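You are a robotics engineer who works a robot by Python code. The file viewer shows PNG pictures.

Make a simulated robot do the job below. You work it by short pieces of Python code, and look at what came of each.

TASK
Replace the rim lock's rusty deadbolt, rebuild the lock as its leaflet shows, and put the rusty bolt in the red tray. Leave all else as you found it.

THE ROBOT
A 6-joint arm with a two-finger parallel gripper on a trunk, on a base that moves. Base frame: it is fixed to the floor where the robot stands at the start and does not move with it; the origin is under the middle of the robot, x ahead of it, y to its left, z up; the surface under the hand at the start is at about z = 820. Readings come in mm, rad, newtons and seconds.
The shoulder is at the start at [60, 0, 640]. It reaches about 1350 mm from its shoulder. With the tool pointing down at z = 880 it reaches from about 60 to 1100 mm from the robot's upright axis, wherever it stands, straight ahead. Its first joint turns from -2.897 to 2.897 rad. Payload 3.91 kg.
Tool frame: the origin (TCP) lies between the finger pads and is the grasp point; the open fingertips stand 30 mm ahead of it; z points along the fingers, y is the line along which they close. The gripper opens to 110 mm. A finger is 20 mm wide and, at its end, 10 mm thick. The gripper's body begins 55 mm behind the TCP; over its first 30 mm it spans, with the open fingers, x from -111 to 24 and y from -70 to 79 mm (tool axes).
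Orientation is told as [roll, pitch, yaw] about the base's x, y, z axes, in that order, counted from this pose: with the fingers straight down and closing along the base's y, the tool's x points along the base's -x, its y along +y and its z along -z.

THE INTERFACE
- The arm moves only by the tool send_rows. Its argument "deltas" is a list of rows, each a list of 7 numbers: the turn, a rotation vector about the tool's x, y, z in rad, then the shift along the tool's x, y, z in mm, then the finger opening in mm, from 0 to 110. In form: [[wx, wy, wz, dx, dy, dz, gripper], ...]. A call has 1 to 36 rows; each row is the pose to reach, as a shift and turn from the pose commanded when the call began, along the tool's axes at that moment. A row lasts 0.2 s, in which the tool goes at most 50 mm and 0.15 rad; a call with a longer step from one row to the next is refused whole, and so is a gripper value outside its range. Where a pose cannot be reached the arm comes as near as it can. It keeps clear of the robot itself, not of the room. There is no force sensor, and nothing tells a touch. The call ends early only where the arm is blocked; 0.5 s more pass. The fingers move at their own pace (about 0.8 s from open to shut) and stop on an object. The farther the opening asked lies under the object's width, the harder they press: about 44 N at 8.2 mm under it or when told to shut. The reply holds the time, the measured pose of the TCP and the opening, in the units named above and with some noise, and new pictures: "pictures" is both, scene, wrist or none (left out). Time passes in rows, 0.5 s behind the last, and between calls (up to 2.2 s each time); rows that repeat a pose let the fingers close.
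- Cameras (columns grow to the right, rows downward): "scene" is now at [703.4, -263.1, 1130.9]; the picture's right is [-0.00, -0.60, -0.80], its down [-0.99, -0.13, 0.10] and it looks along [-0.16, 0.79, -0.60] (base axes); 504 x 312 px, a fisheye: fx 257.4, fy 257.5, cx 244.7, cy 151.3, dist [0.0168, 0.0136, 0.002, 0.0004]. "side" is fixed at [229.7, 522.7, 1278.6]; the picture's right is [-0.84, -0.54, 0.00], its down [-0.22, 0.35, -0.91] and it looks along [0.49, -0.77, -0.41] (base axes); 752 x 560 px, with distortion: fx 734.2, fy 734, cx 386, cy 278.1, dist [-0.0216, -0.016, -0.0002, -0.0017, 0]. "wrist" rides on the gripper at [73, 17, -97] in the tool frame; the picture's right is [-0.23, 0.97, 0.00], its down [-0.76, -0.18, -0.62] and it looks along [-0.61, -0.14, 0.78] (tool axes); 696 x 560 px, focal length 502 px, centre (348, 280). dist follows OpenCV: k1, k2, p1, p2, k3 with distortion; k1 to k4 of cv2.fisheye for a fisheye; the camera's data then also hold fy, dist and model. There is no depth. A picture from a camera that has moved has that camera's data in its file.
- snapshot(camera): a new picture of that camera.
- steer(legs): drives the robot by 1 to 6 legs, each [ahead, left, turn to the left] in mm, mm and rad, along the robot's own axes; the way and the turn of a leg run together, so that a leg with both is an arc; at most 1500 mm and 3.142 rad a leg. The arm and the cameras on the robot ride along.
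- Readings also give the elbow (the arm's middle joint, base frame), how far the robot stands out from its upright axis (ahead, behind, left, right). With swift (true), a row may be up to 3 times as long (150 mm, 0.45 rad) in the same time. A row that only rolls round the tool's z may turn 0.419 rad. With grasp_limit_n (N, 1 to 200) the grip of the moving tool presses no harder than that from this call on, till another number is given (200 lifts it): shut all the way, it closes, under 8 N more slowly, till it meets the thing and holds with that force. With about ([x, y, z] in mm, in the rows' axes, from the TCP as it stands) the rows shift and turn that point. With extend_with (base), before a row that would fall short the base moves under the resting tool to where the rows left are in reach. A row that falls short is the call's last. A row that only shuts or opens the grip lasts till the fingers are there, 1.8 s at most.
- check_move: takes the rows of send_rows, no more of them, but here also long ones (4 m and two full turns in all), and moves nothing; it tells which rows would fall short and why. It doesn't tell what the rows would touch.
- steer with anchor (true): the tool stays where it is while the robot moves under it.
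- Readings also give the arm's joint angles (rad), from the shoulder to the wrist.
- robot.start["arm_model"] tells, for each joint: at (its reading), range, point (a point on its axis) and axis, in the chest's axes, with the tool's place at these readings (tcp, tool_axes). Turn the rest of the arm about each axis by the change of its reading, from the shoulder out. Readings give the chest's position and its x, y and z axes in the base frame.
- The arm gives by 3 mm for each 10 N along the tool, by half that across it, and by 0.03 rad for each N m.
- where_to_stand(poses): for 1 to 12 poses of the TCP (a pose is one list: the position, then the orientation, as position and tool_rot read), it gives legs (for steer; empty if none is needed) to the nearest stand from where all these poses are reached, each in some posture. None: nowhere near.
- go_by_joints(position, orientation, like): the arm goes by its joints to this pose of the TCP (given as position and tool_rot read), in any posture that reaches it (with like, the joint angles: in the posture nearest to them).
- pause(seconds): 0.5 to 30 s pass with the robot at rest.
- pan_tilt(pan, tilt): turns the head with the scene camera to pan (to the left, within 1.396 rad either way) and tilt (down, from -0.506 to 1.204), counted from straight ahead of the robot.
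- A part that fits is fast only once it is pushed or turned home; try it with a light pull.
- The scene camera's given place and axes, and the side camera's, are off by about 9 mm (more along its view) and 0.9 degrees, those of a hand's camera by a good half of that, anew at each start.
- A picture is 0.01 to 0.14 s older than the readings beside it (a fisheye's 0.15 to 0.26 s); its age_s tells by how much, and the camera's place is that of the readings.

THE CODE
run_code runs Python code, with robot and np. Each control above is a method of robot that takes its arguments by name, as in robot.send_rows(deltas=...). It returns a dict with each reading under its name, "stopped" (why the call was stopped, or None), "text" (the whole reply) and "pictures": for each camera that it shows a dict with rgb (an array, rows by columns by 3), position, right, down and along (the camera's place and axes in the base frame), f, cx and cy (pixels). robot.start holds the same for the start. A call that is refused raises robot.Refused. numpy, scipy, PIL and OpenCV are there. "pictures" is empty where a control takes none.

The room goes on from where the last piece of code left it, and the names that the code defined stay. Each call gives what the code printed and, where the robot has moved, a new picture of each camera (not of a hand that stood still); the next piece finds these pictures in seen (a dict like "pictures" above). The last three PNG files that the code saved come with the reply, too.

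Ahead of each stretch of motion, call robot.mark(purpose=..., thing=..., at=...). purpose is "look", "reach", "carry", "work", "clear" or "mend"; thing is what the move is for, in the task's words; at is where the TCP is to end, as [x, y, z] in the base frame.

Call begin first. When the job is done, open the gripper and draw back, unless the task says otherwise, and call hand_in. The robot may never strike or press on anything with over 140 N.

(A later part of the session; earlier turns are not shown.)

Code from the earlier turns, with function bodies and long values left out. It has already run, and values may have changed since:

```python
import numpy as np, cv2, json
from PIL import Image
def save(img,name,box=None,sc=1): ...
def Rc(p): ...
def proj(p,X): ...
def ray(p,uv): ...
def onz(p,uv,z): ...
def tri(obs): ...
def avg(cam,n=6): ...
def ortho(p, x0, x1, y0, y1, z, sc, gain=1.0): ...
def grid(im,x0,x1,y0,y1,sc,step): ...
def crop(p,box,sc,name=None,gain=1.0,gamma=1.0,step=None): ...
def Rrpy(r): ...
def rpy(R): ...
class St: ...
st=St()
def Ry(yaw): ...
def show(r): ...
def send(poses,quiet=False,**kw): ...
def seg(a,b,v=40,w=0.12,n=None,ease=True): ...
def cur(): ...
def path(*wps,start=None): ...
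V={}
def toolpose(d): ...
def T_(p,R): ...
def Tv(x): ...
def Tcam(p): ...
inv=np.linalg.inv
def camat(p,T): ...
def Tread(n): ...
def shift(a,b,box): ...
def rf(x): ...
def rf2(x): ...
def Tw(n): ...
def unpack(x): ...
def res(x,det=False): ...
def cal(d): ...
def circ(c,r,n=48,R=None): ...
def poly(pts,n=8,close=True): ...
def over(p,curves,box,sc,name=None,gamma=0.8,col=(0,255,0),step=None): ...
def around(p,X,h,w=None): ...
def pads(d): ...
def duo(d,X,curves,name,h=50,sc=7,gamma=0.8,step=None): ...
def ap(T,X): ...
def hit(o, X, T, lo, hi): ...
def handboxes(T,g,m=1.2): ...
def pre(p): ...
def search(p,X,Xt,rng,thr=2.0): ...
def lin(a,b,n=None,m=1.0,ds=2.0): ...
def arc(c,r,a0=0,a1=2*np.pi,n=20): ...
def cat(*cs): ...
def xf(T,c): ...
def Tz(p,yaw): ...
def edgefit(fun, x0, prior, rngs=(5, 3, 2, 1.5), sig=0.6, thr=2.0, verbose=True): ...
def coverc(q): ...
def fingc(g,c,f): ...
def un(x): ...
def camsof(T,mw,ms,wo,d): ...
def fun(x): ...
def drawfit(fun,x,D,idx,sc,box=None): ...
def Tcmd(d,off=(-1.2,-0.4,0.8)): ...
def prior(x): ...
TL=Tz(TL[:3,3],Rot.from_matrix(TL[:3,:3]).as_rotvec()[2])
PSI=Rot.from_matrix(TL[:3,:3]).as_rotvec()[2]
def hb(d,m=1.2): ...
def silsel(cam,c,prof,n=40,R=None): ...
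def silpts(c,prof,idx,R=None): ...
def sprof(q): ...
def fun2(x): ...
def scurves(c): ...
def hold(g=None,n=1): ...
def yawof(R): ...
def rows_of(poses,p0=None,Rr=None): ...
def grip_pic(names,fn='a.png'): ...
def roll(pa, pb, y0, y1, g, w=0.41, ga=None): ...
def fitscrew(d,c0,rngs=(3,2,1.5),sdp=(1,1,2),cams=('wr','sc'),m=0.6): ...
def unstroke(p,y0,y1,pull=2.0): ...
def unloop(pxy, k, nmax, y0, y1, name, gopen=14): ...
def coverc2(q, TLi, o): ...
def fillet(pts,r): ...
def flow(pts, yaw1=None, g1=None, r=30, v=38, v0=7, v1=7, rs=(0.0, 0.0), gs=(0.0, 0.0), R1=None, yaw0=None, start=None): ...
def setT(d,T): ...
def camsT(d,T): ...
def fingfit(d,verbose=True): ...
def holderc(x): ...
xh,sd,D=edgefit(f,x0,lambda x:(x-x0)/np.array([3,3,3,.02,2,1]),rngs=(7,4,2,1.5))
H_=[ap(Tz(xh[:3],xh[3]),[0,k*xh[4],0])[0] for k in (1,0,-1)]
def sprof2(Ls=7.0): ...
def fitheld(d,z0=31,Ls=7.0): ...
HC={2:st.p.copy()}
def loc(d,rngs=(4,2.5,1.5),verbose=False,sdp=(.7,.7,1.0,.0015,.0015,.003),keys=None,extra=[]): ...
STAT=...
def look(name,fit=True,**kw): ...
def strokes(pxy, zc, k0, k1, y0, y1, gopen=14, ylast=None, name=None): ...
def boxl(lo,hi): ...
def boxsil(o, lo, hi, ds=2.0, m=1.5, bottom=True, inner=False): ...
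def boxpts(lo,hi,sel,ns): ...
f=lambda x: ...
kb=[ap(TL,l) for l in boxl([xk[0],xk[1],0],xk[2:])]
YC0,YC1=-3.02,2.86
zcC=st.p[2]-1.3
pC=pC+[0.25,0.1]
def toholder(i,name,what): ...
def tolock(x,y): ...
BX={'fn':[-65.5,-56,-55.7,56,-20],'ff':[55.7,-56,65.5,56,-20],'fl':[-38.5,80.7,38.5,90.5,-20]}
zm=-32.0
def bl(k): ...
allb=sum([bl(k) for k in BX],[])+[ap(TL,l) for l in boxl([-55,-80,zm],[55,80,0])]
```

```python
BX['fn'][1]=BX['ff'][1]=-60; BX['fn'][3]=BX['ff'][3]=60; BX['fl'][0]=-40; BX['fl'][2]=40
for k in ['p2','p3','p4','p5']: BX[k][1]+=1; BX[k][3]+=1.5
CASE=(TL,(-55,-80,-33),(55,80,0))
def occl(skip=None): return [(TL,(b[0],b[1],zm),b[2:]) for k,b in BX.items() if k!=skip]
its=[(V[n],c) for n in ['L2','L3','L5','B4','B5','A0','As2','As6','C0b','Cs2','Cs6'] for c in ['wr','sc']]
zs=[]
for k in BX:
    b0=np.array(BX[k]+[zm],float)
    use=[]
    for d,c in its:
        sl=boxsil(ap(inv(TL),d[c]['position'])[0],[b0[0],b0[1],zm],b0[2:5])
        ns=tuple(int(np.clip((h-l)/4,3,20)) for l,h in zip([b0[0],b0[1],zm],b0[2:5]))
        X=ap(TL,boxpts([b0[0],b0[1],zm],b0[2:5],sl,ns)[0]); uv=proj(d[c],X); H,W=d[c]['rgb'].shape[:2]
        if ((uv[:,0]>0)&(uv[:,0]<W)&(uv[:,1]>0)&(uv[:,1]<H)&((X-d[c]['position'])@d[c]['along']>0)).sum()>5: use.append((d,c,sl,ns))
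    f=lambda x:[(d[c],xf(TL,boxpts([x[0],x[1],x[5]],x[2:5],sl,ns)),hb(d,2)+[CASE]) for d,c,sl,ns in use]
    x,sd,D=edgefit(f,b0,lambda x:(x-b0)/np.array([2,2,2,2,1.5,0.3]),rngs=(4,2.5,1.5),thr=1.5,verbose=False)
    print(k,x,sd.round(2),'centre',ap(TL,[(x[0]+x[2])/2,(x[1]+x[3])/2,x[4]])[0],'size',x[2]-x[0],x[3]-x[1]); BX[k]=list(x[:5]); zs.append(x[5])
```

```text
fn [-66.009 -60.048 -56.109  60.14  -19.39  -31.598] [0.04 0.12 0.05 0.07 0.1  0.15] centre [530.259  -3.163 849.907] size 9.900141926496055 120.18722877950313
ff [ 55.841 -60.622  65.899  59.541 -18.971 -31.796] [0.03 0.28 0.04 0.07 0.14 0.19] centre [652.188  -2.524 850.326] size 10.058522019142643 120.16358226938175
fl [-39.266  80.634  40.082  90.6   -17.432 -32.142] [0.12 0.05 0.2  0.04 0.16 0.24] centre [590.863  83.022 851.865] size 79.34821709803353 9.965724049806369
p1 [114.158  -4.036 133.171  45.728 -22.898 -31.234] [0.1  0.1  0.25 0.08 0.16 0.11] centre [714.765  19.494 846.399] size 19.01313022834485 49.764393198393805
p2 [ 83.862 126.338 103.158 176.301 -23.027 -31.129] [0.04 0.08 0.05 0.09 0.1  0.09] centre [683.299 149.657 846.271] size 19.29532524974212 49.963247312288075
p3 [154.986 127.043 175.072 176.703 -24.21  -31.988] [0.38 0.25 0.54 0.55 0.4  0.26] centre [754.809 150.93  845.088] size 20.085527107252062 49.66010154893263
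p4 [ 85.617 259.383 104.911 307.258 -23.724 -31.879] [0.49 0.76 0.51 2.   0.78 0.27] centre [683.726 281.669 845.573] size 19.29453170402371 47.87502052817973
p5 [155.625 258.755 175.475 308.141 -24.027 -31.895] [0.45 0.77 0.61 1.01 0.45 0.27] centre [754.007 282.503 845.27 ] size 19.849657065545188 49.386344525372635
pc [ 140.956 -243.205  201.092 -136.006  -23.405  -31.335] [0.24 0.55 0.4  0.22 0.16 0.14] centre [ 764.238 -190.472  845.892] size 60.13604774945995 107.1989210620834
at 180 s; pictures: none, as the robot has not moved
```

```python
zm=-31.5
def boxstat(keys):
    def g(o):
        ol=ap(inv(TL),o)[0]; cs=[]
        for k in keys:
            b=BX[k]; lo=[b[0],b[1],zm]; sl=boxsil(ol,lo,b[2:]); ns=tuple(int(np.clip((h-l)/3,3,24)) for l,h in zip(lo,b[2:]))
            cs.append(boxpts(lo,b[2:],sl,ns))
        return xf(TL,cat(*cs)),[CASE]
    return g
STAT['fence']=boxstat(['fn','ff','fl']); STAT['pads']=boxstat(['p1','p2'])
YL=np.pi/2+PSI
robot.mark(purpose='clear',thing='third cover screw',at=(st.p+[0,0,20]).tolist())
send(hold(15),quiet=True)
st.off=np.array([-1.1,-1.0,0.8])
tgt=ap(TL,[0,-1.35,34])[0]-st.off
robot.mark(purpose='reach',thing="lock's cover",at=tgt.tolist())
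ps=flow([np.r_[st.p[:2],928],np.r_[tgt[:2],928],tgt],yaw1=YL,g1=28,r=20,rs=(5,12),gs=(8,20)); send(ps+ps[-1:])
d=look('K0',keys=['cover'])
over(d['wr'],kb+[ap(TL,l) for l in boxl([-55,-80,zm],[55,80,0])]+bl('fn')+bl('ff'),(0,0,696,420),2,'a.png'); over(d['sc'],kb+[ap(TL,l) for l in boxl([-55,-80,zm],[55,80,0])]+bl('fn')+bl('ff')+bl('fl'),(0,0,504,312),3,'b.png');
```

```text
t 183.5 pos [590.7, -1.4, 904.3] rot [0.0, 0.0, 1.582] grip 27.6 stopped None
   cmd [592.429  -2.945 902.497] [0.    0.    1.581] meas-cmd [-1.729  1.545  1.803] [0.    0.    0.001] J [0.003, -0.089, 0.0, 1.972, 0.0, 1.257, -1.585]
   loc [590.562  -5.533 904.234] [0.002 0.002 1.576] true-cmd [-1.867 -2.588  1.737] n [59, 91] sd [0.05 0.07 0.03]
at 184 s; pictures: scene, wrist, side, a.png, b.png
```

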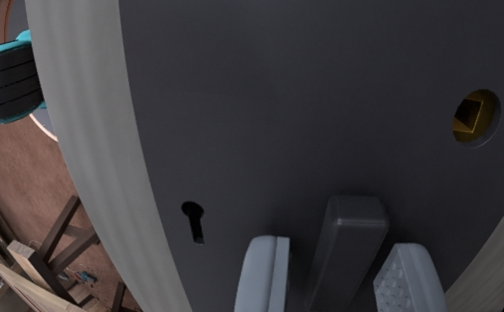

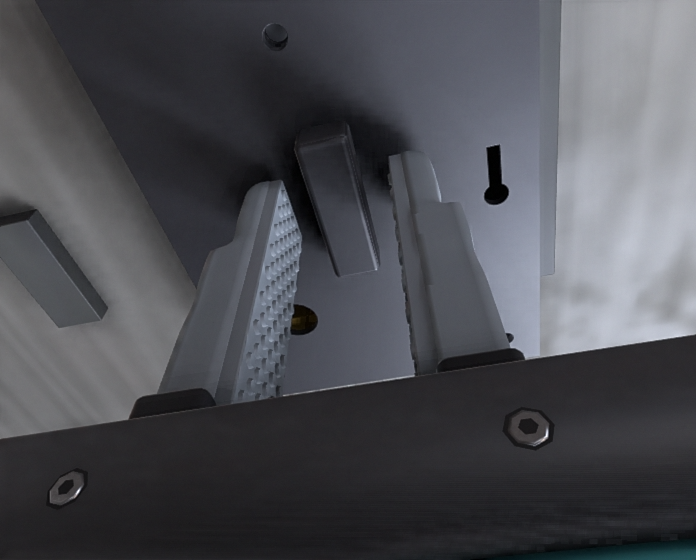

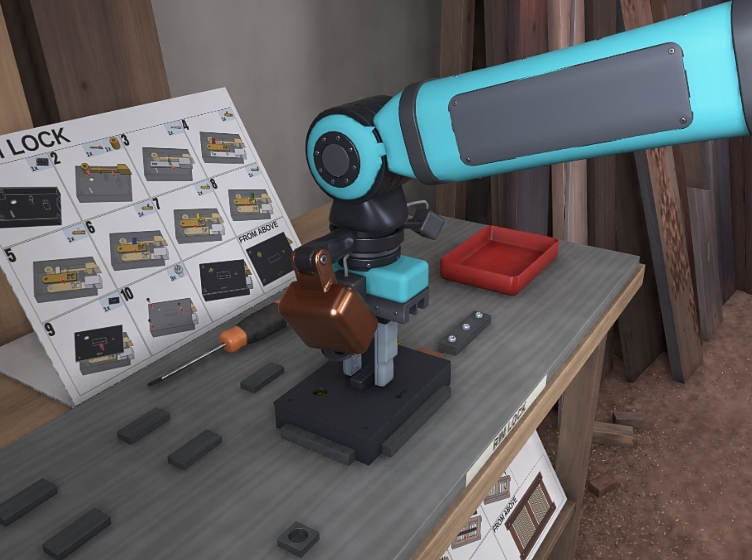

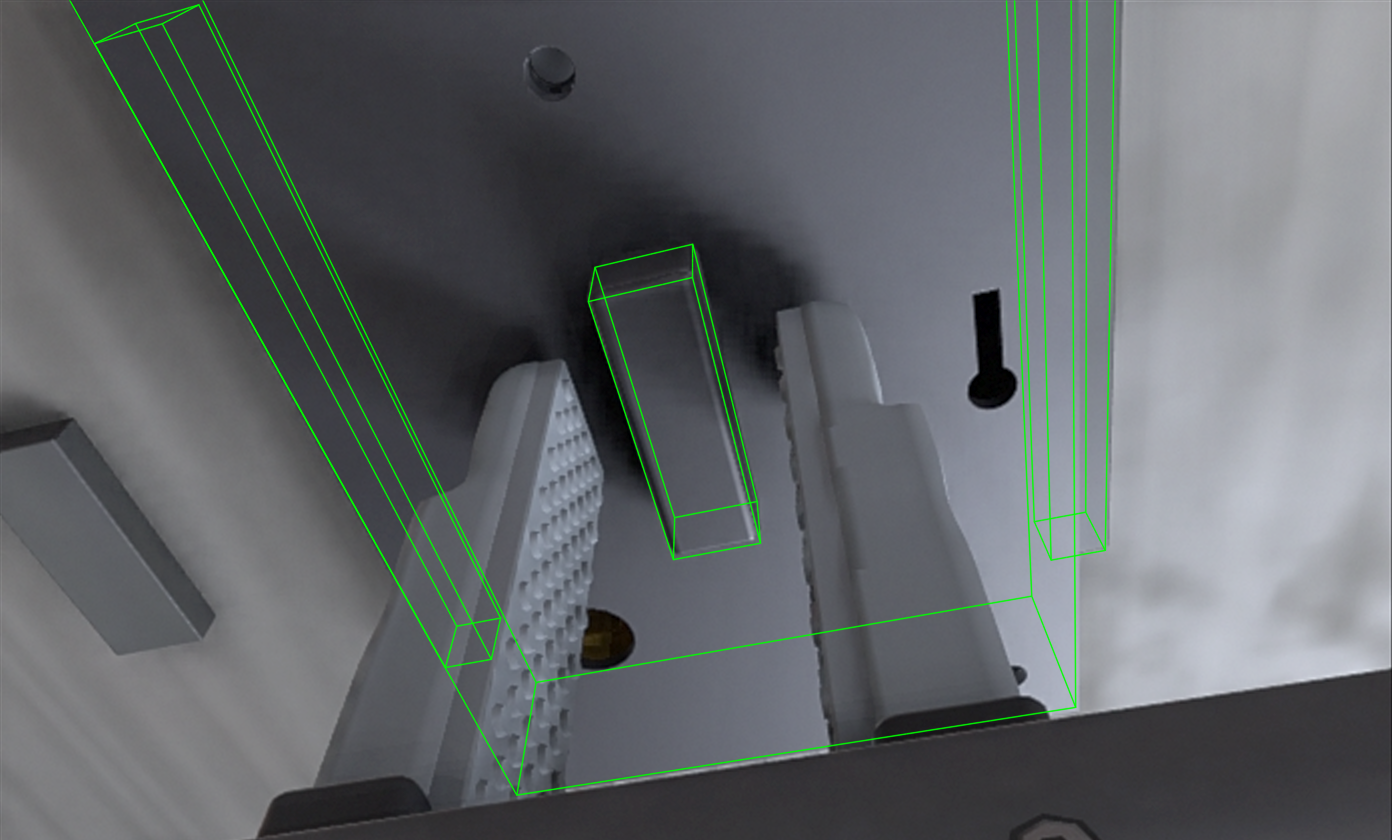

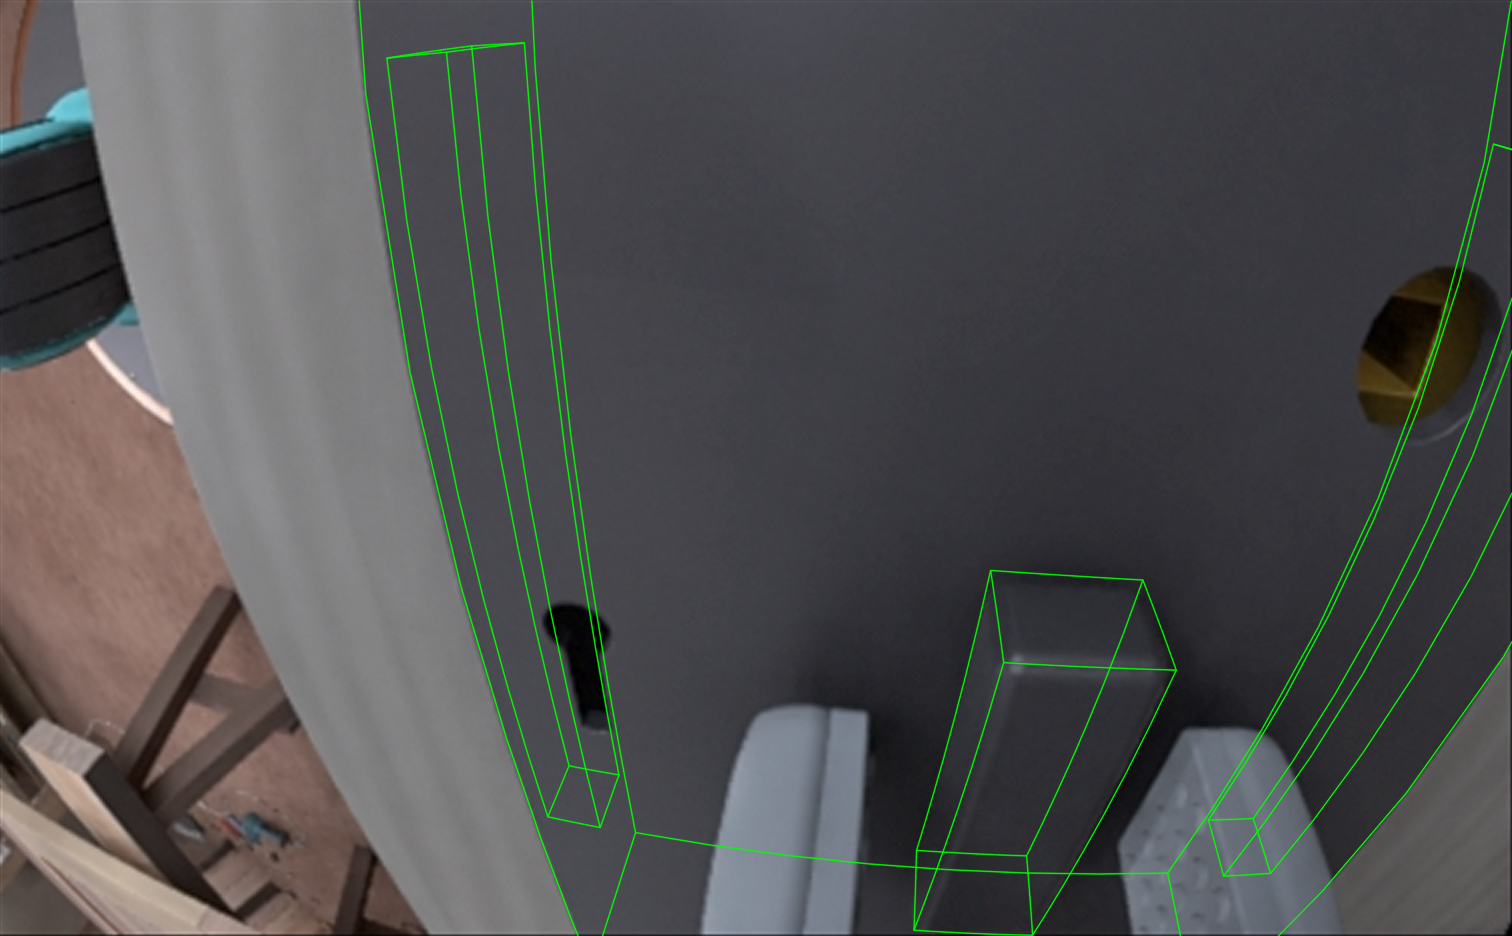

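```python
p=st.p+[0.6,0.6,-1.8]
send([(p,st.R,20),(p,st.R,0)]); d=look('K1',keys=['cover']); KG=inv(d['T'])@TL; print(KG[:3,3]); zK=st.p[2]
PC=np.array([764.2,-194.5,849.0]); tgt=np.r_[PC[:2]+[1.1,1.0-2.0],zK-(869.3-849)+6]
robot.mark(purpose='carry',thing="lock's cover, to its pad",at=(tgt-[0,0,6]).tolist())
send(path((st.p+[0,0,12],None,None,dict(n=3)))+flow([np.r_[p[:2],945],np.r_[tgt[:2],945],tgt],r=30,v=34,start=(p+[0,0,12],st.R,0)))
d=look('K2',fit=False); crop(d['side'],(240,270,480,480),6,'a.png',gamma=0.75);
```

```text
t 184.4 pos [591.3, -0.2, 904.6] rot [0.0, 0.0, 1.582] grip 13.6 stopped None
   cmd [593.029  -2.345 900.697] [0.    0.    1.581] meas-cmd [-1.729  2.145  3.903] [0.    0.    0.001] J [0.002, -0.087, 0.0, 1.97, 0.0, 1.257, -1.583]
   loc [591.33   -4.871 902.9  ] [0.001 0.004 1.579] true-cmd [-1.699 -2.526  2.203] n [67, 66] sd [0.06 0.06 0.04]
[-2.395 -0.028 33.594]
t 188.9 pos [764.1, -194.5, 887.6] rot [0.0, 0.0, 1.582] grip 13.6 stopped None
   cmd [ 765.3   -195.5    886.397] [0.    0.    1.581] meas-cmd [-1.2    1.     1.203] [0.    0.    0.001] J [0.269, 0.243, 0.0, 1.609, 0.0, 1.285, -1.85]
at 189 s; pictures: scene, wrist, side, a.png
```

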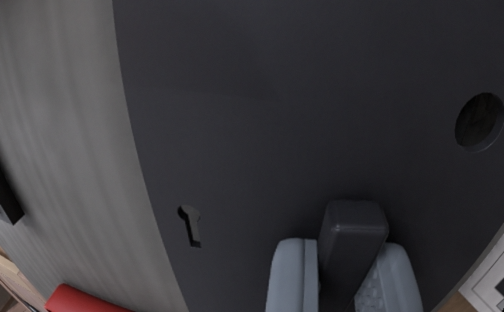

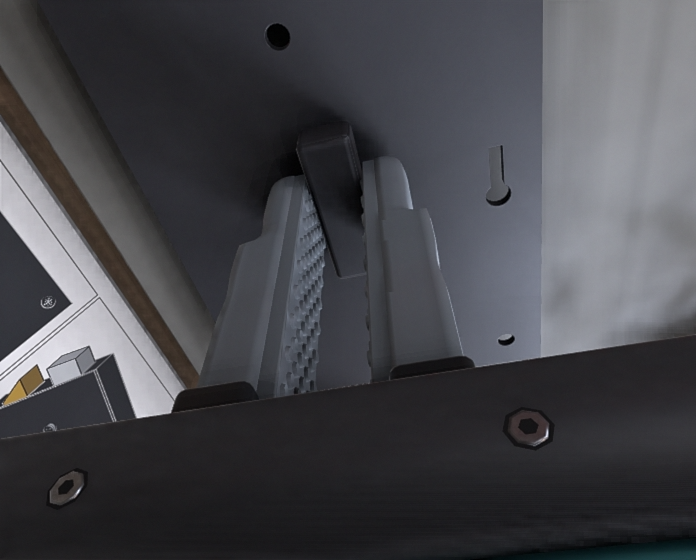

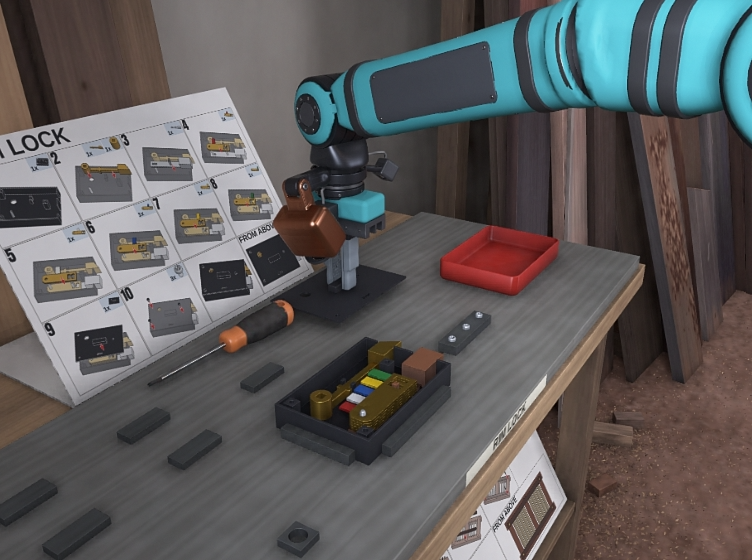

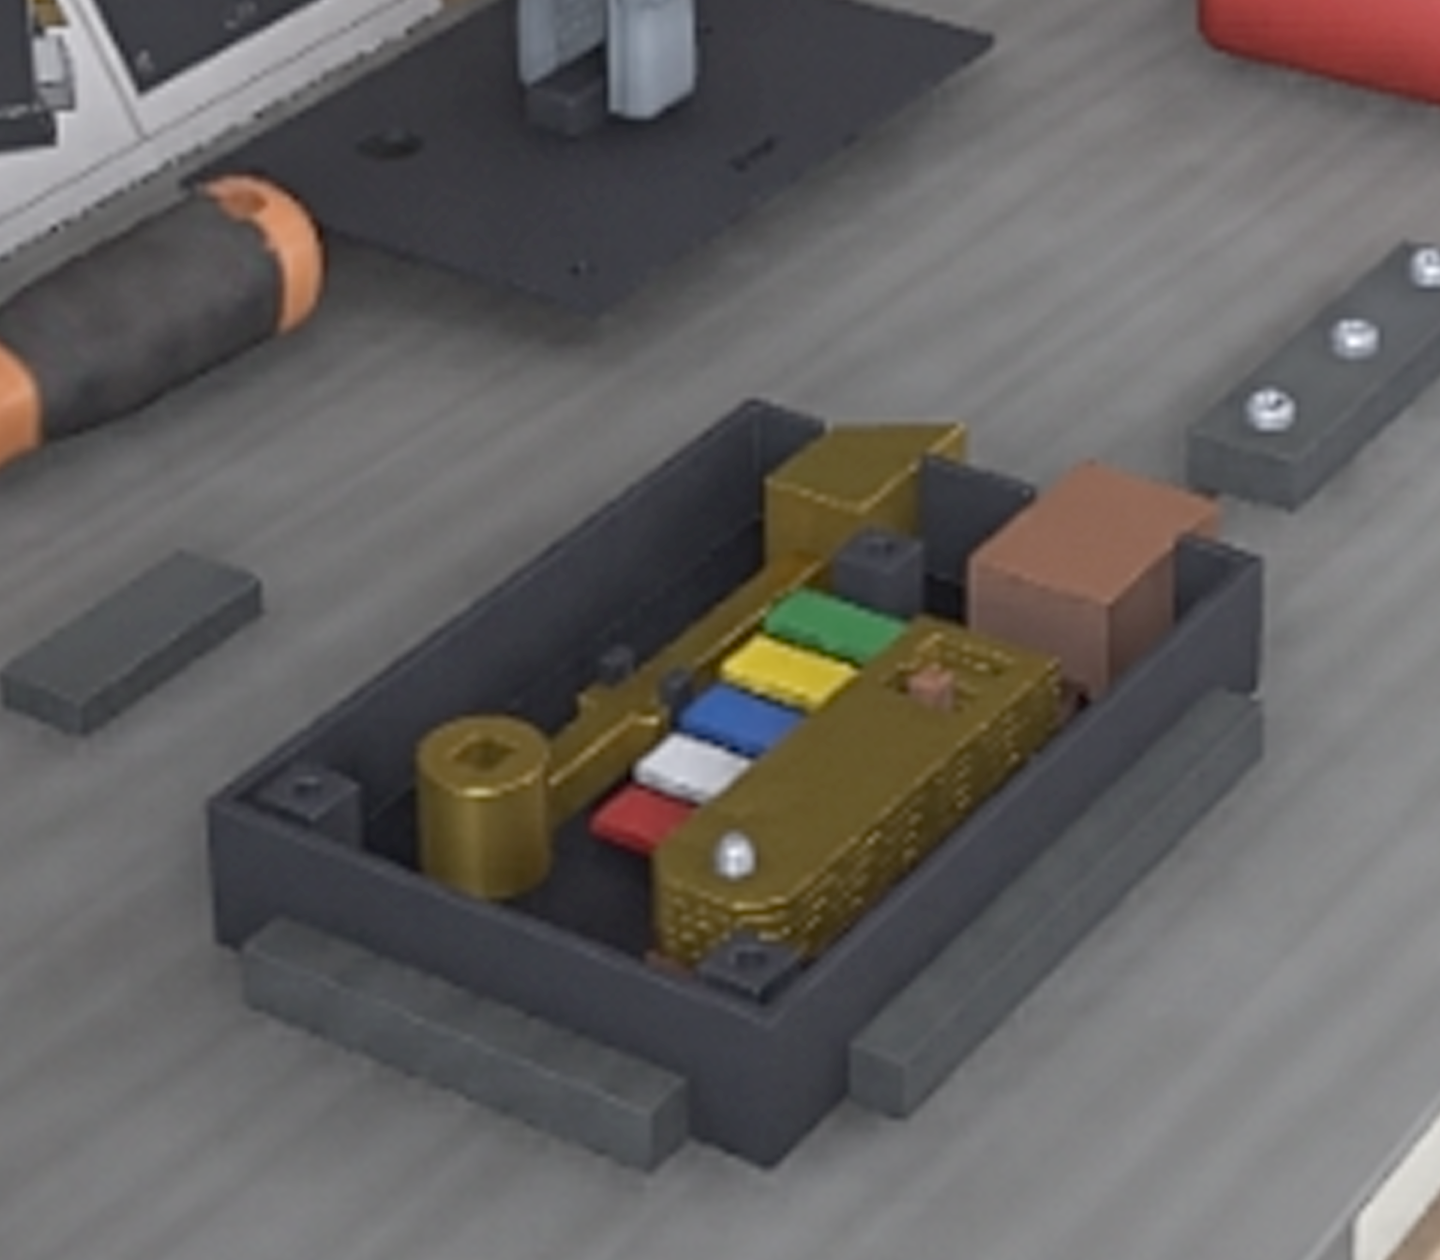

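```python
send(path((st.p-[0,0,5.6],None,None,dict(n=3)))); KP=cur()
robot.mark(purpose='clear',thing="lock's cover",at=(st.p+[0,0,25]).tolist())
send(hold(26),quiet=True); d=look('K3',fit=False)
tgt=ap(TL,[-20,5,70])[0]-st.off
robot.mark(purpose='reach',thing='top (green) lever',at=tgt.tolist())
ps=flow([np.r_[st.p[:2],940],tgt],g1=66,r=30,gs=(15,0)); send(ps+ps[-1:])
d=look('I0',keys=['fence','pads']); save(d['wrist']['rgb'],'a.png',(0,0,696,420),2); save(d['scene']['rgb'],'b.png',None,3)
```

```text
t 190.0 pos [764.4, -193.4, 883.6] rot [0.002, 0.0, 1.582] grip 13.6 stopped None
   cmd [ 765.3   -195.5    880.797] [0.    0.    1.581] meas-cmd [-0.9    2.1    2.803] [-0.     0.002  0.001] J [0.269, 0.244, 0.0, 1.614, 0.0, 1.279, -1.848]
t 194.6 pos [571.0, 4.9, 941.0] rot [0.0, -0.002, 1.583] grip 66.9 stopped None
   cmd [572.366   3.204 938.497] [0.    0.    1.581] meas-cmd [-1.366  1.696  2.503] [0.002 0.    0.002] J [-0.009, -0.134, 0.0, 1.948, 0.003, 1.326, -1.573]
   loc [571.2     3.245 939.581] [-0.     0.     1.581] true-cmd [-1.166  0.041  1.084] n [70, 31] sd [0.16 0.13 0.11]
at 195 s; pictures: scene, wrist, side, a.png, b.png
```

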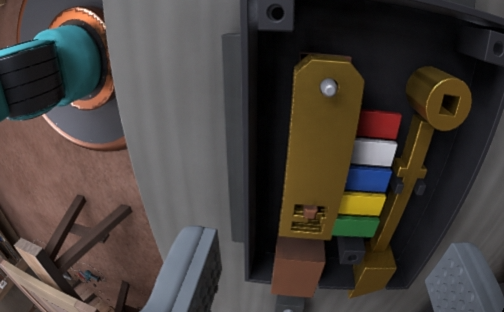

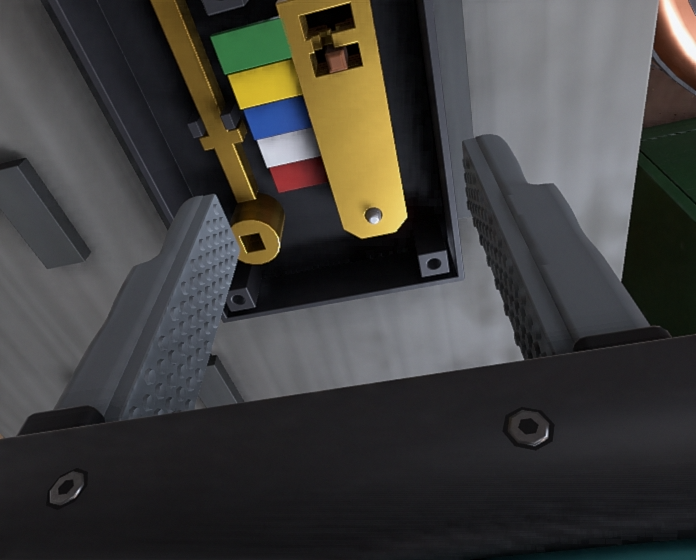

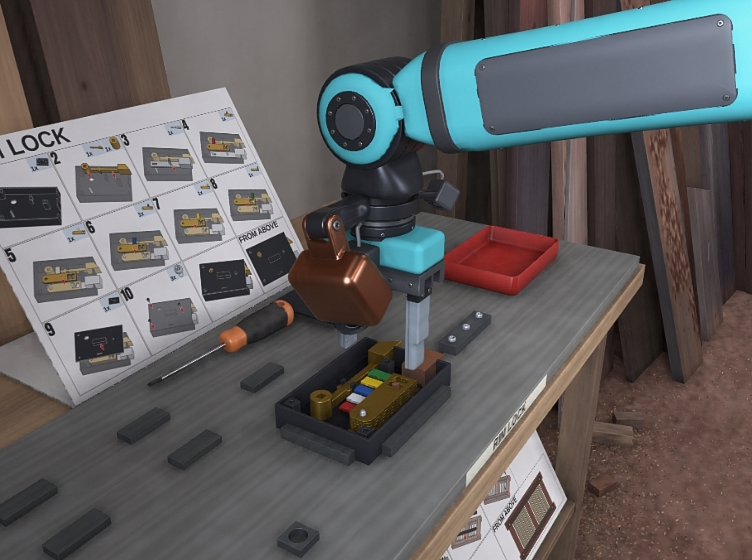

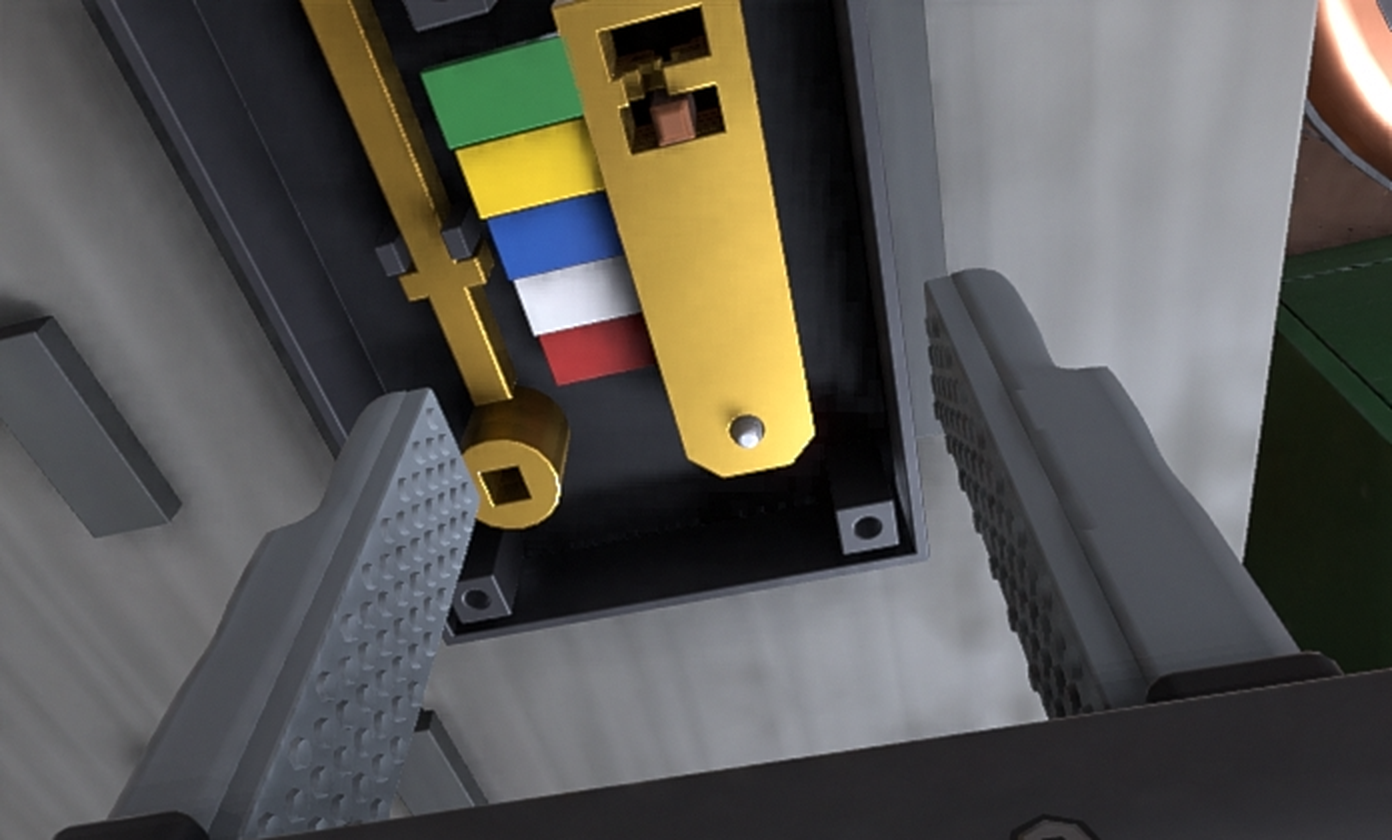

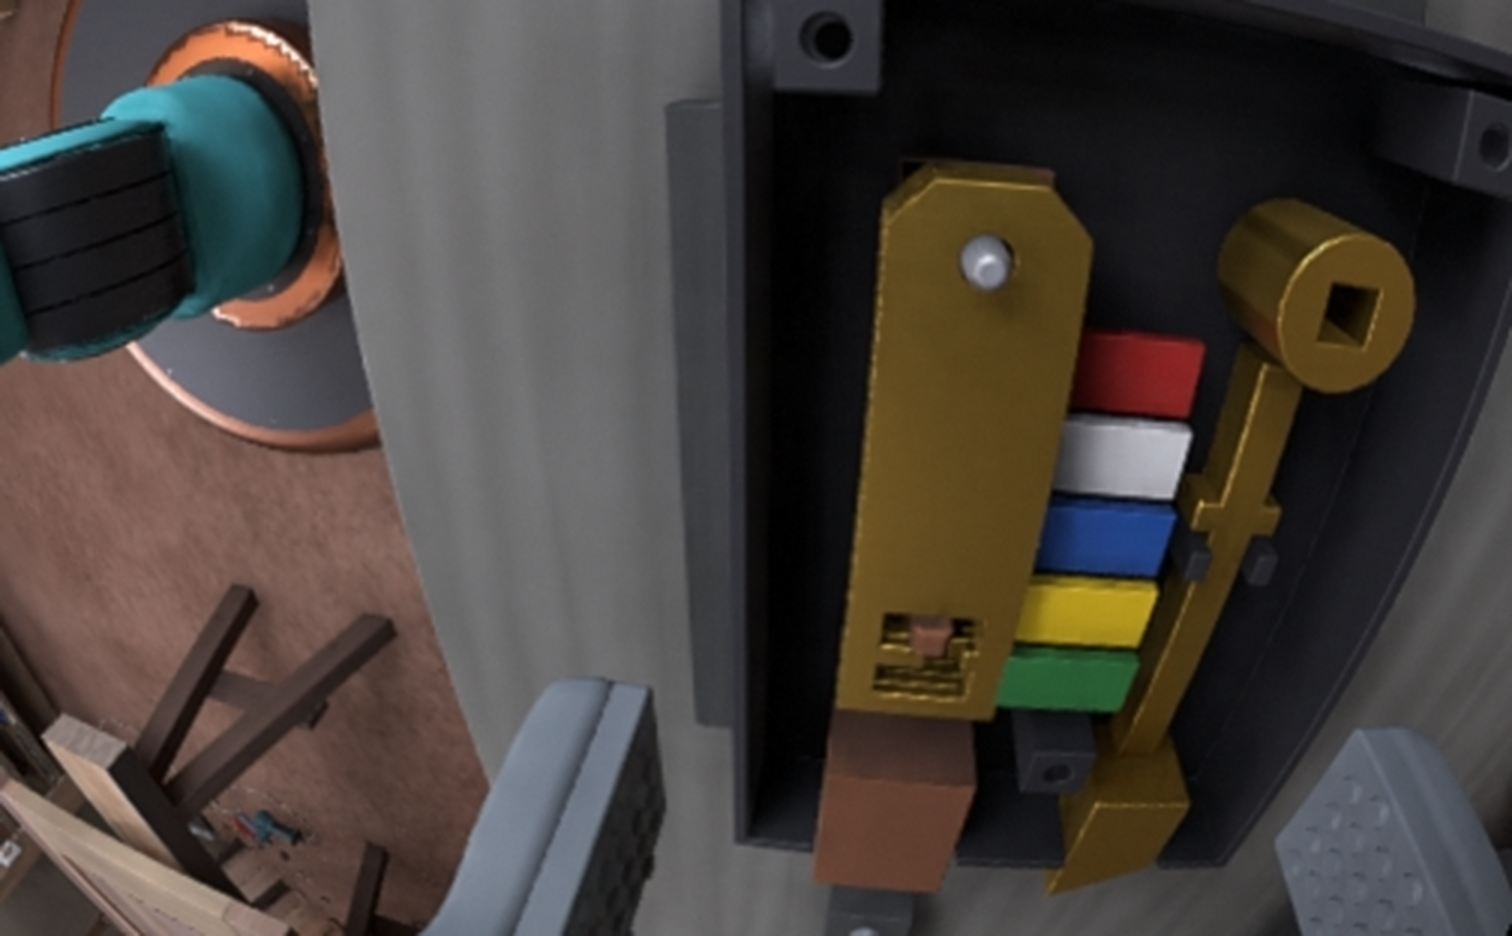

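```python
d=V['I0']; TLi=inv(TL)
def st3(d,a,b,sa=2,sb=3):
    X,e=tri([(d['wr'],((a[0]+.5)/sa-.5,(a[1]+.5)/sa-.5)),(d['sc'],((b[0]+.5)/sb-.5,(b[1]+.5)/sb-.5))]); return X,e[0]
pts={'ch+1':((686,459),(1092,243)),'ch+2':((725,478),(1050,186)),'ch-2':((796,464),(929,180)),'ch-1':((815,433),(884,215)),'end+':((556,5),(994,719)),
'gr y-':((422,74),(1123,710)),'gr y+':((452,150),(1139,655)),'gr root':((583,117),(1011,651)),'ye':((481,219),(1158,586)),'bl':((510,281),(1175,508)),'wh':((534,336),(1192,428)),'re':((558,385),(1204,343)),
'post':((748,438),(986,267)),'stump':((675,125),(931,640)),'bossB':((868,528),(827,38)),'bossA':((478,599),(1497,146)),'hub':((505,486),(1350,315)),'win+':((633,154),(983,619)),'win-':((726,132),(883,612)),
'guide1':((458,245),(1197,568)),'guide2':((394,262),(1260,570))}
for k,(a,b) in pts.items():
    X,e=st3(d,a,b); print(k,ap(TLi,X)[0].round(1),e)
def orthoL(p,x0,x1,y0,y1,z,sc,gamma=0.75,step=10,T=None):
    T=TL if T is None else T
    ys=y1-np.arange(int((y1-y0)*sc))/sc; xs=x1-np.arange(int((x1-x0)*sc))/sc; Y,X=np.meshgrid(ys,xs)
    uv=proj(p,ap(T,np.c_[X.ravel(),Y.ravel(),np.full(X.size,z)])).astype(np.float32)
    im=cv2.remap(p['rgb'],uv[:,0].reshape(X.shape),uv[:,1].reshape(X.shape),cv2.INTER_CUBIC)
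    im=np.clip(255*(im/255.)**gamma,0,255).astype(np.uint8)
    return grid(im,x0,x1,y0,y1,sc,step) if step else im
Image.fromarray(orthoL(d['wr'],-62,45,-60,90,-9,10)).save('a.png'); Image.fromarray(orthoL(d['sc'],-62,45,-100,85,-9,8)).save('b.png')
```

```text
ch+1 [-9.9 46.7 -8.8] 0.09
ch+2 [-16.4  53.2  -8.8] 0.14
ch-2 [-31.3  52.7  -8.1] 0.16
ch-1 [-36.3  47.5 -10.2] 0.06
end+ [ -9.1 -37.7  -8.8] 0.9
gr y- [ 14.4 -33.3  -8.4] 0.77
gr y+ [ 14.2 -21.   -9.9] 0.35
gr root [ -8.8 -21.2  -9.4] 0.2
ye [ 14.4  -8.1 -12.7] 0.22
bl [ 14.3   5.2 -15.9] 0.21
wh [ 14.4  18.1 -18.6] 0.22
re [ 14.1  31.  -21.4] 0.25
post [-23.5  43.   -6.1] 0.11
stump [-23.3 -17.3  -6.5] 0.31
bossB [-43.5  68.9  -3.8] 0.05
bossA [43.4 69.2 -3.7] 0.53
hub [27.6 42.9 -5.9] 0.27
win+ [-15.2 -13.9  -8.6] 0.29
win- [-31.2 -13.9  -8.4] 0.06
guide1 [ 20.5  -4.4 -13.3] 0.36
guide2 [ 32.9  -4.1 -13.3] 0.21
at 195 s; pictures: a.png, b.png
```

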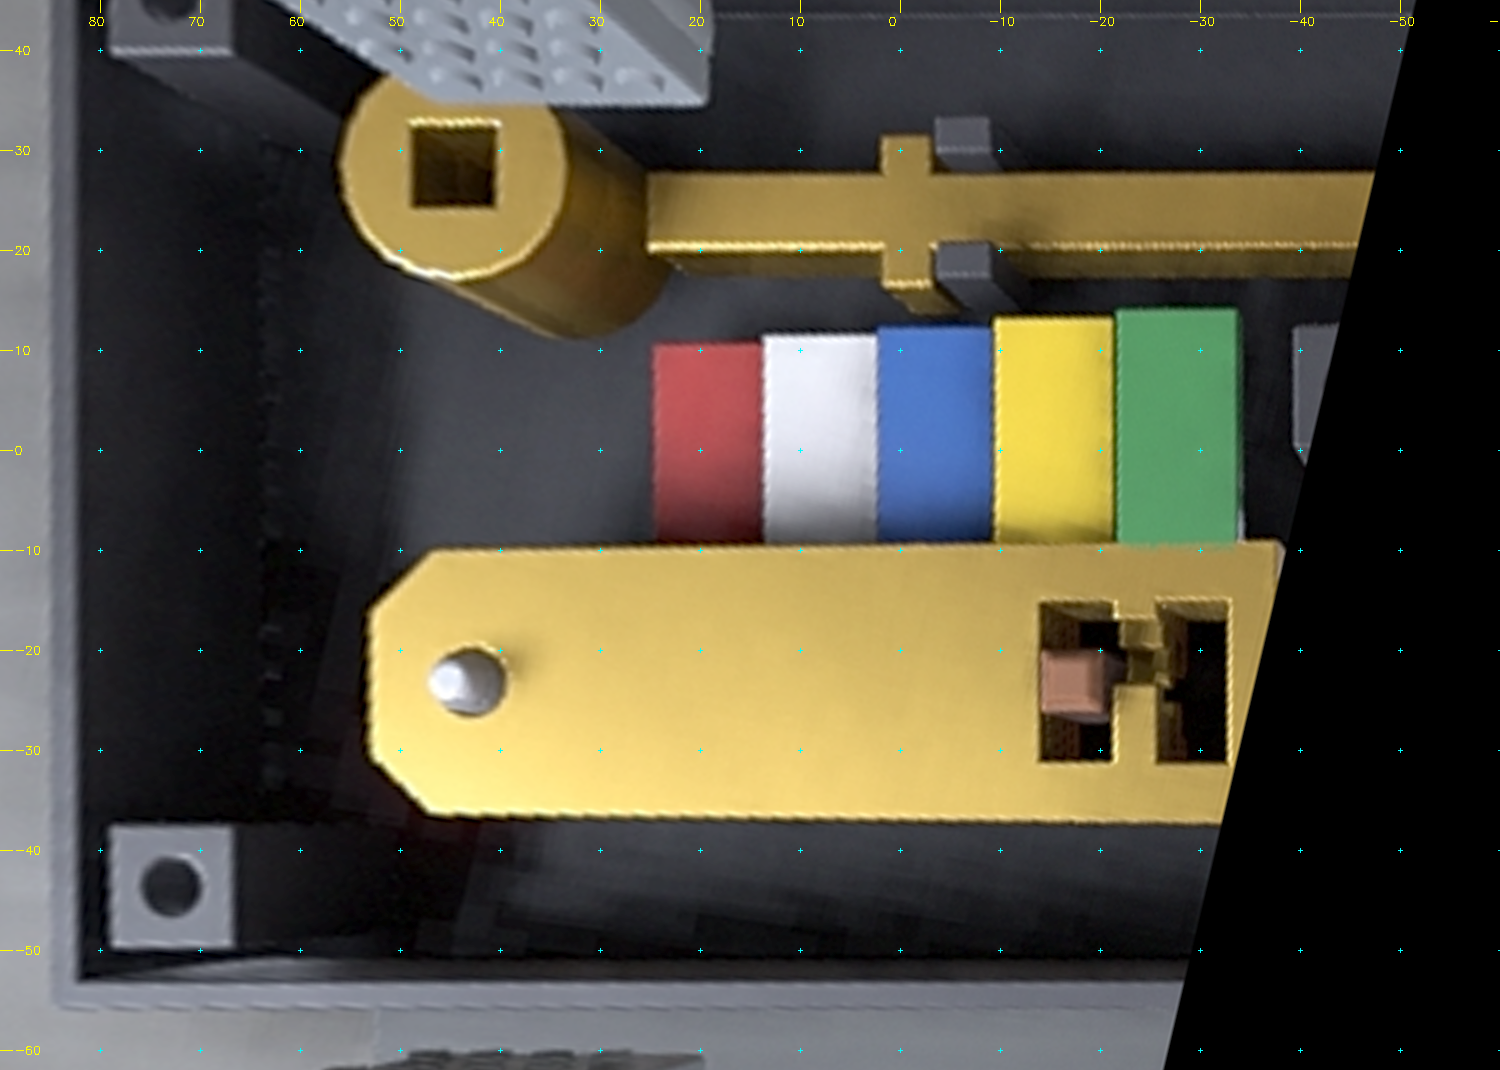

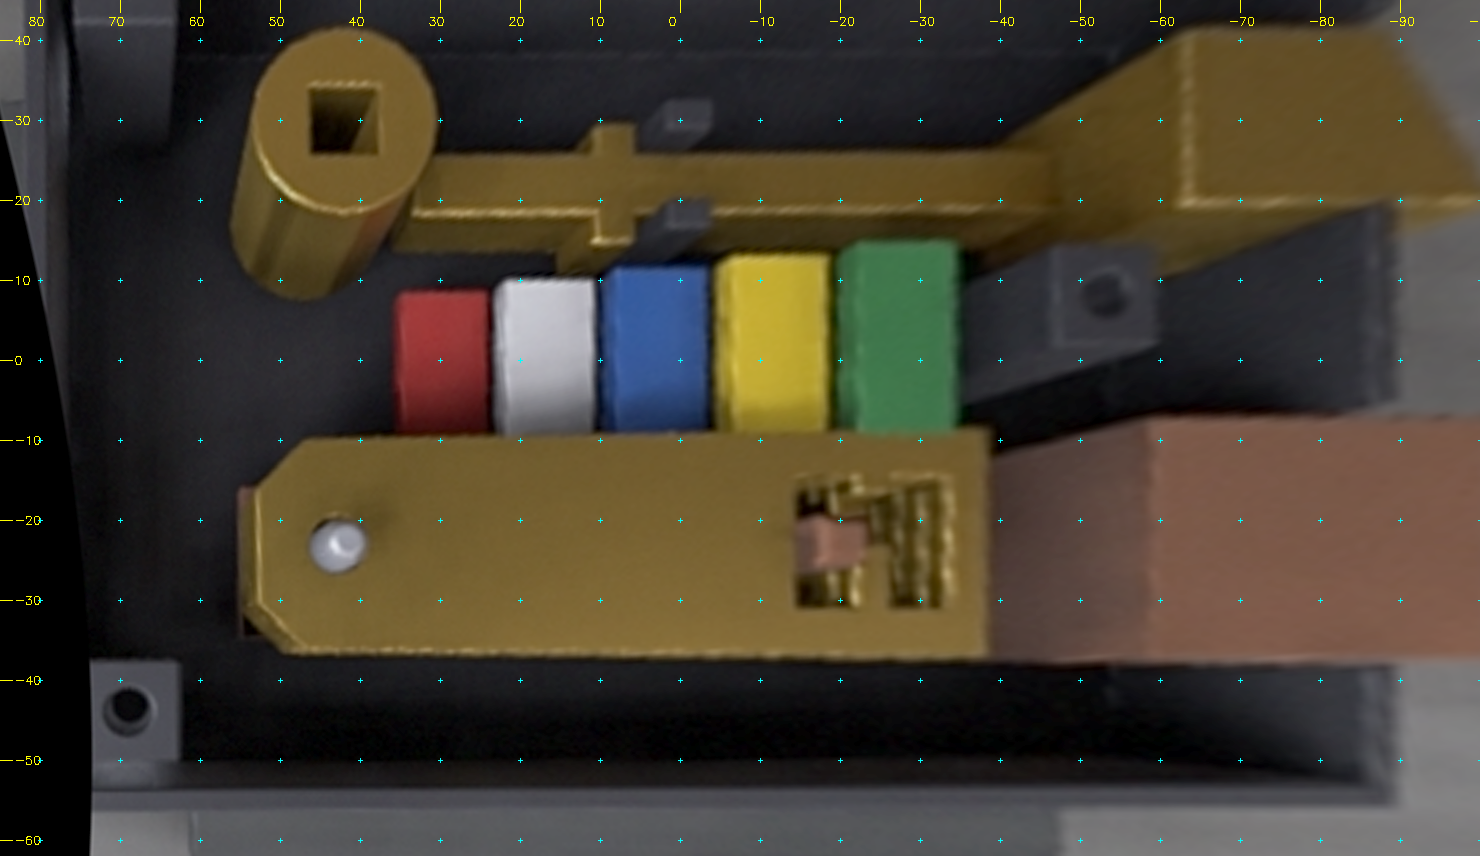

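```python
LQ=np.array([13.15,4.3,7.2,10.4,14.1,-80.8,3.6,-56.6,-64.0,8.0,-68.5,-75.6,37.4])
TABY={'green':-70.2,'yellow':-57.2,'blue':-44.2,'white':-31.2,'red':-18.2}
def levsegs(q,col):
    w1,yc,w0,ye,w2,yf,r,a0,a1,wh,b0,b1,xt=q; ty=TABY[col]; wat=lambda y:w1+(w2-w1)*(y-yc)/(yf-yc)
    out=[(w1,yc),(w0,ye),(-w0,ye),(-w1,yc),(-w2,yf),(w2,yf),(wat(ty-6),ty-6),(xt,ty-6),(xt,ty+6),(wat(ty+6),ty+6)]  # counter-clockwise
    S=[(out[i],out[(i+1)%len(out)]) for i in range(len(out))]
    S+=[((-wh,a0),(wh,a0)),((wh,a0),(wh,a1)),((-wh,a1),(-wh,a0)),((wh,b1),(-wh,b1)),((wh,b0),(wh,b1)),((-wh,b1),(-wh,b0))]
    return S
def levsel(o,q,col,slack=0.07):
    sel=[]
    for i,(a,b) in enumerate(levsegs(q,col)):
        a=np.array(a);b=np.array(b); t=(b-a)/np.linalg.norm(b-a); n=np.array([t[1],-t[0]])
        s_=(o[:2]-a)@n/o[2]
        sel.append((i,0.0 if s_<slack else None,int(np.clip(np.linalg.norm(b-a)/2.5,3,26))))
    return sel
def levpts(q,col,sel,o,low=False,hole=True):
    S=levsegs(q,col); cs=[]
    for i,z,n in sel:
        if z is None:
            if not low: continue
            z=-3.0
        a,b=S[i]; cs.append(lin((*a,z),(*b,z),n,m=0.9))
    if hole:
        a=np.arctan2(o[1],o[0]); cs.append(arc((0,0,0),q[6],a-1.4,a+1.4,10))
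    return cat(*cs)
def levlines(T,col,q=None):
    q=LQ if q is None else q
    return [ap(T,poly([(*a,0),(*b,0)],close=False)) for a,b in levsegs(q,col)]+[ap(T,circ((0,0,0),q[6]))]
def casec(o,q):
    # case frame = TL frame when the case has not moved; o camera place
    hx,hy,ix,iy,zt=q[:5]; c=[]
    for sg in (1,-1):
        if sg*o[0]<hx+6: c.append(lin((sg*hx,-hy,zt),(sg*hx,hy,zt),40))
        if sg*o[0]>ix-6: c.append(lin((sg*ix,-iy,zt),(sg*ix,iy,zt),40))
    if o[1]<hy+6: c.append(lin((-hx,hy,zt),(hx,hy,zt),30))
    if o[1]>iy-6: c.append(lin((-ix,iy,zt),(ix,iy,zt),30))
    for b in [(q[5],q[6]),(-q[5],q[6]),(q[7],q[8])]:
        a=np.arctan2(o[1]-b[1],o[0]-b[0]); c.append(arc((*b,q[9]),q[10],a-2.0,a+2.0,12))
    return cat(*c)
CQ=np.array([55.1,80.1,52.6,77.6,-3.0,43.2,68.4,4.9,-45.9,-3.5,2.8])
d=V['I0']; T0=d['T']; cams=camsT(d,T0); oL=[ap(TLi,c['position'])[0] for c in cams]
Tg0=TL@Tz([-23.1,42.7,-9],0); sels=[levsel(ap(inv(Tg0),c['position'])[0],LQ,'green') for c in cams]; os_=[ap(inv(Tg0),c['position'])[0] for c in cams]
fen=[cat(STAT['fence'](c['position'])[0],STAT['pads'](c['position'])[0]) for c in cams]
def f(x):
    cs=camsT(d,T0@Tv(x[:6])); Tg=TL@Tz([-23.1+x[6],42.7+x[7],-9+x[8]],x[9]); Tc=TL@Tz([x[10],x[11],0],x[12]); o=[]
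    for c,sl,ol,oo,fe in zip(cs,sels,oL,os_,fen):
        o.append((c,xf(Tg,levpts(x[13:26],'green',sl,oo)),hb(d)+[(Tg0,(-3,-3,0),(3,3,3)),(Tg0,(-3,-63,0),(3,-57,2.5))]))
        o.append((c,xf(Tc,casec(ol,x[26:])),hb(d))); o.append((c,fe,hb(d)+[CASE]))
    return o
x0=np.r_[np.zeros(13),LQ,CQ]; sg_=np.r_[.6,.6,.6,.0015,.0015,.002,1,1,1,.01,.5,.5,.004,[.6]*13,.1,.1,.5,.5,.3,.15,.15,.15,.15,.6,.5]
x,sd,D=edgefit(f,x0,lambda x:(x-x0)/sg_,rngs=(3,2,1.5,1.5),thr=1.5)
print(x[:13]);print(x[13:26]);print(x[26:])
Image.fromarray(drawfit(f,x,D,[0,1,2],2,(0,0,696,400))).save('a.png');Image.fromarray(drawfit(f,x,D,[3,4,5],4,(200,0,504,312))).save('b.png')
```

```text
n/med [(96, 0.27), (82, 0.24), (71, 0.16), (101, 0.33), (106, 0.24), (31, 0.18)]
[ 0.26  -0.097 -0.039 -0.001 -0.003 -0.001 -0.149 -0.046  0.85   0.001  0.266  0.115  0.005]
[ 13.244   3.972   7.209   9.992  14.158 -80.077   3.581 -56.446 -64.      7.963 -68.5   -75.492  37.167]
[ 55.08   80.052  52.6    77.6    -3.126  43.307  68.613   4.853 -45.995  -3.657   2.423]
at 195 s; pictures: a.png, b.png
```

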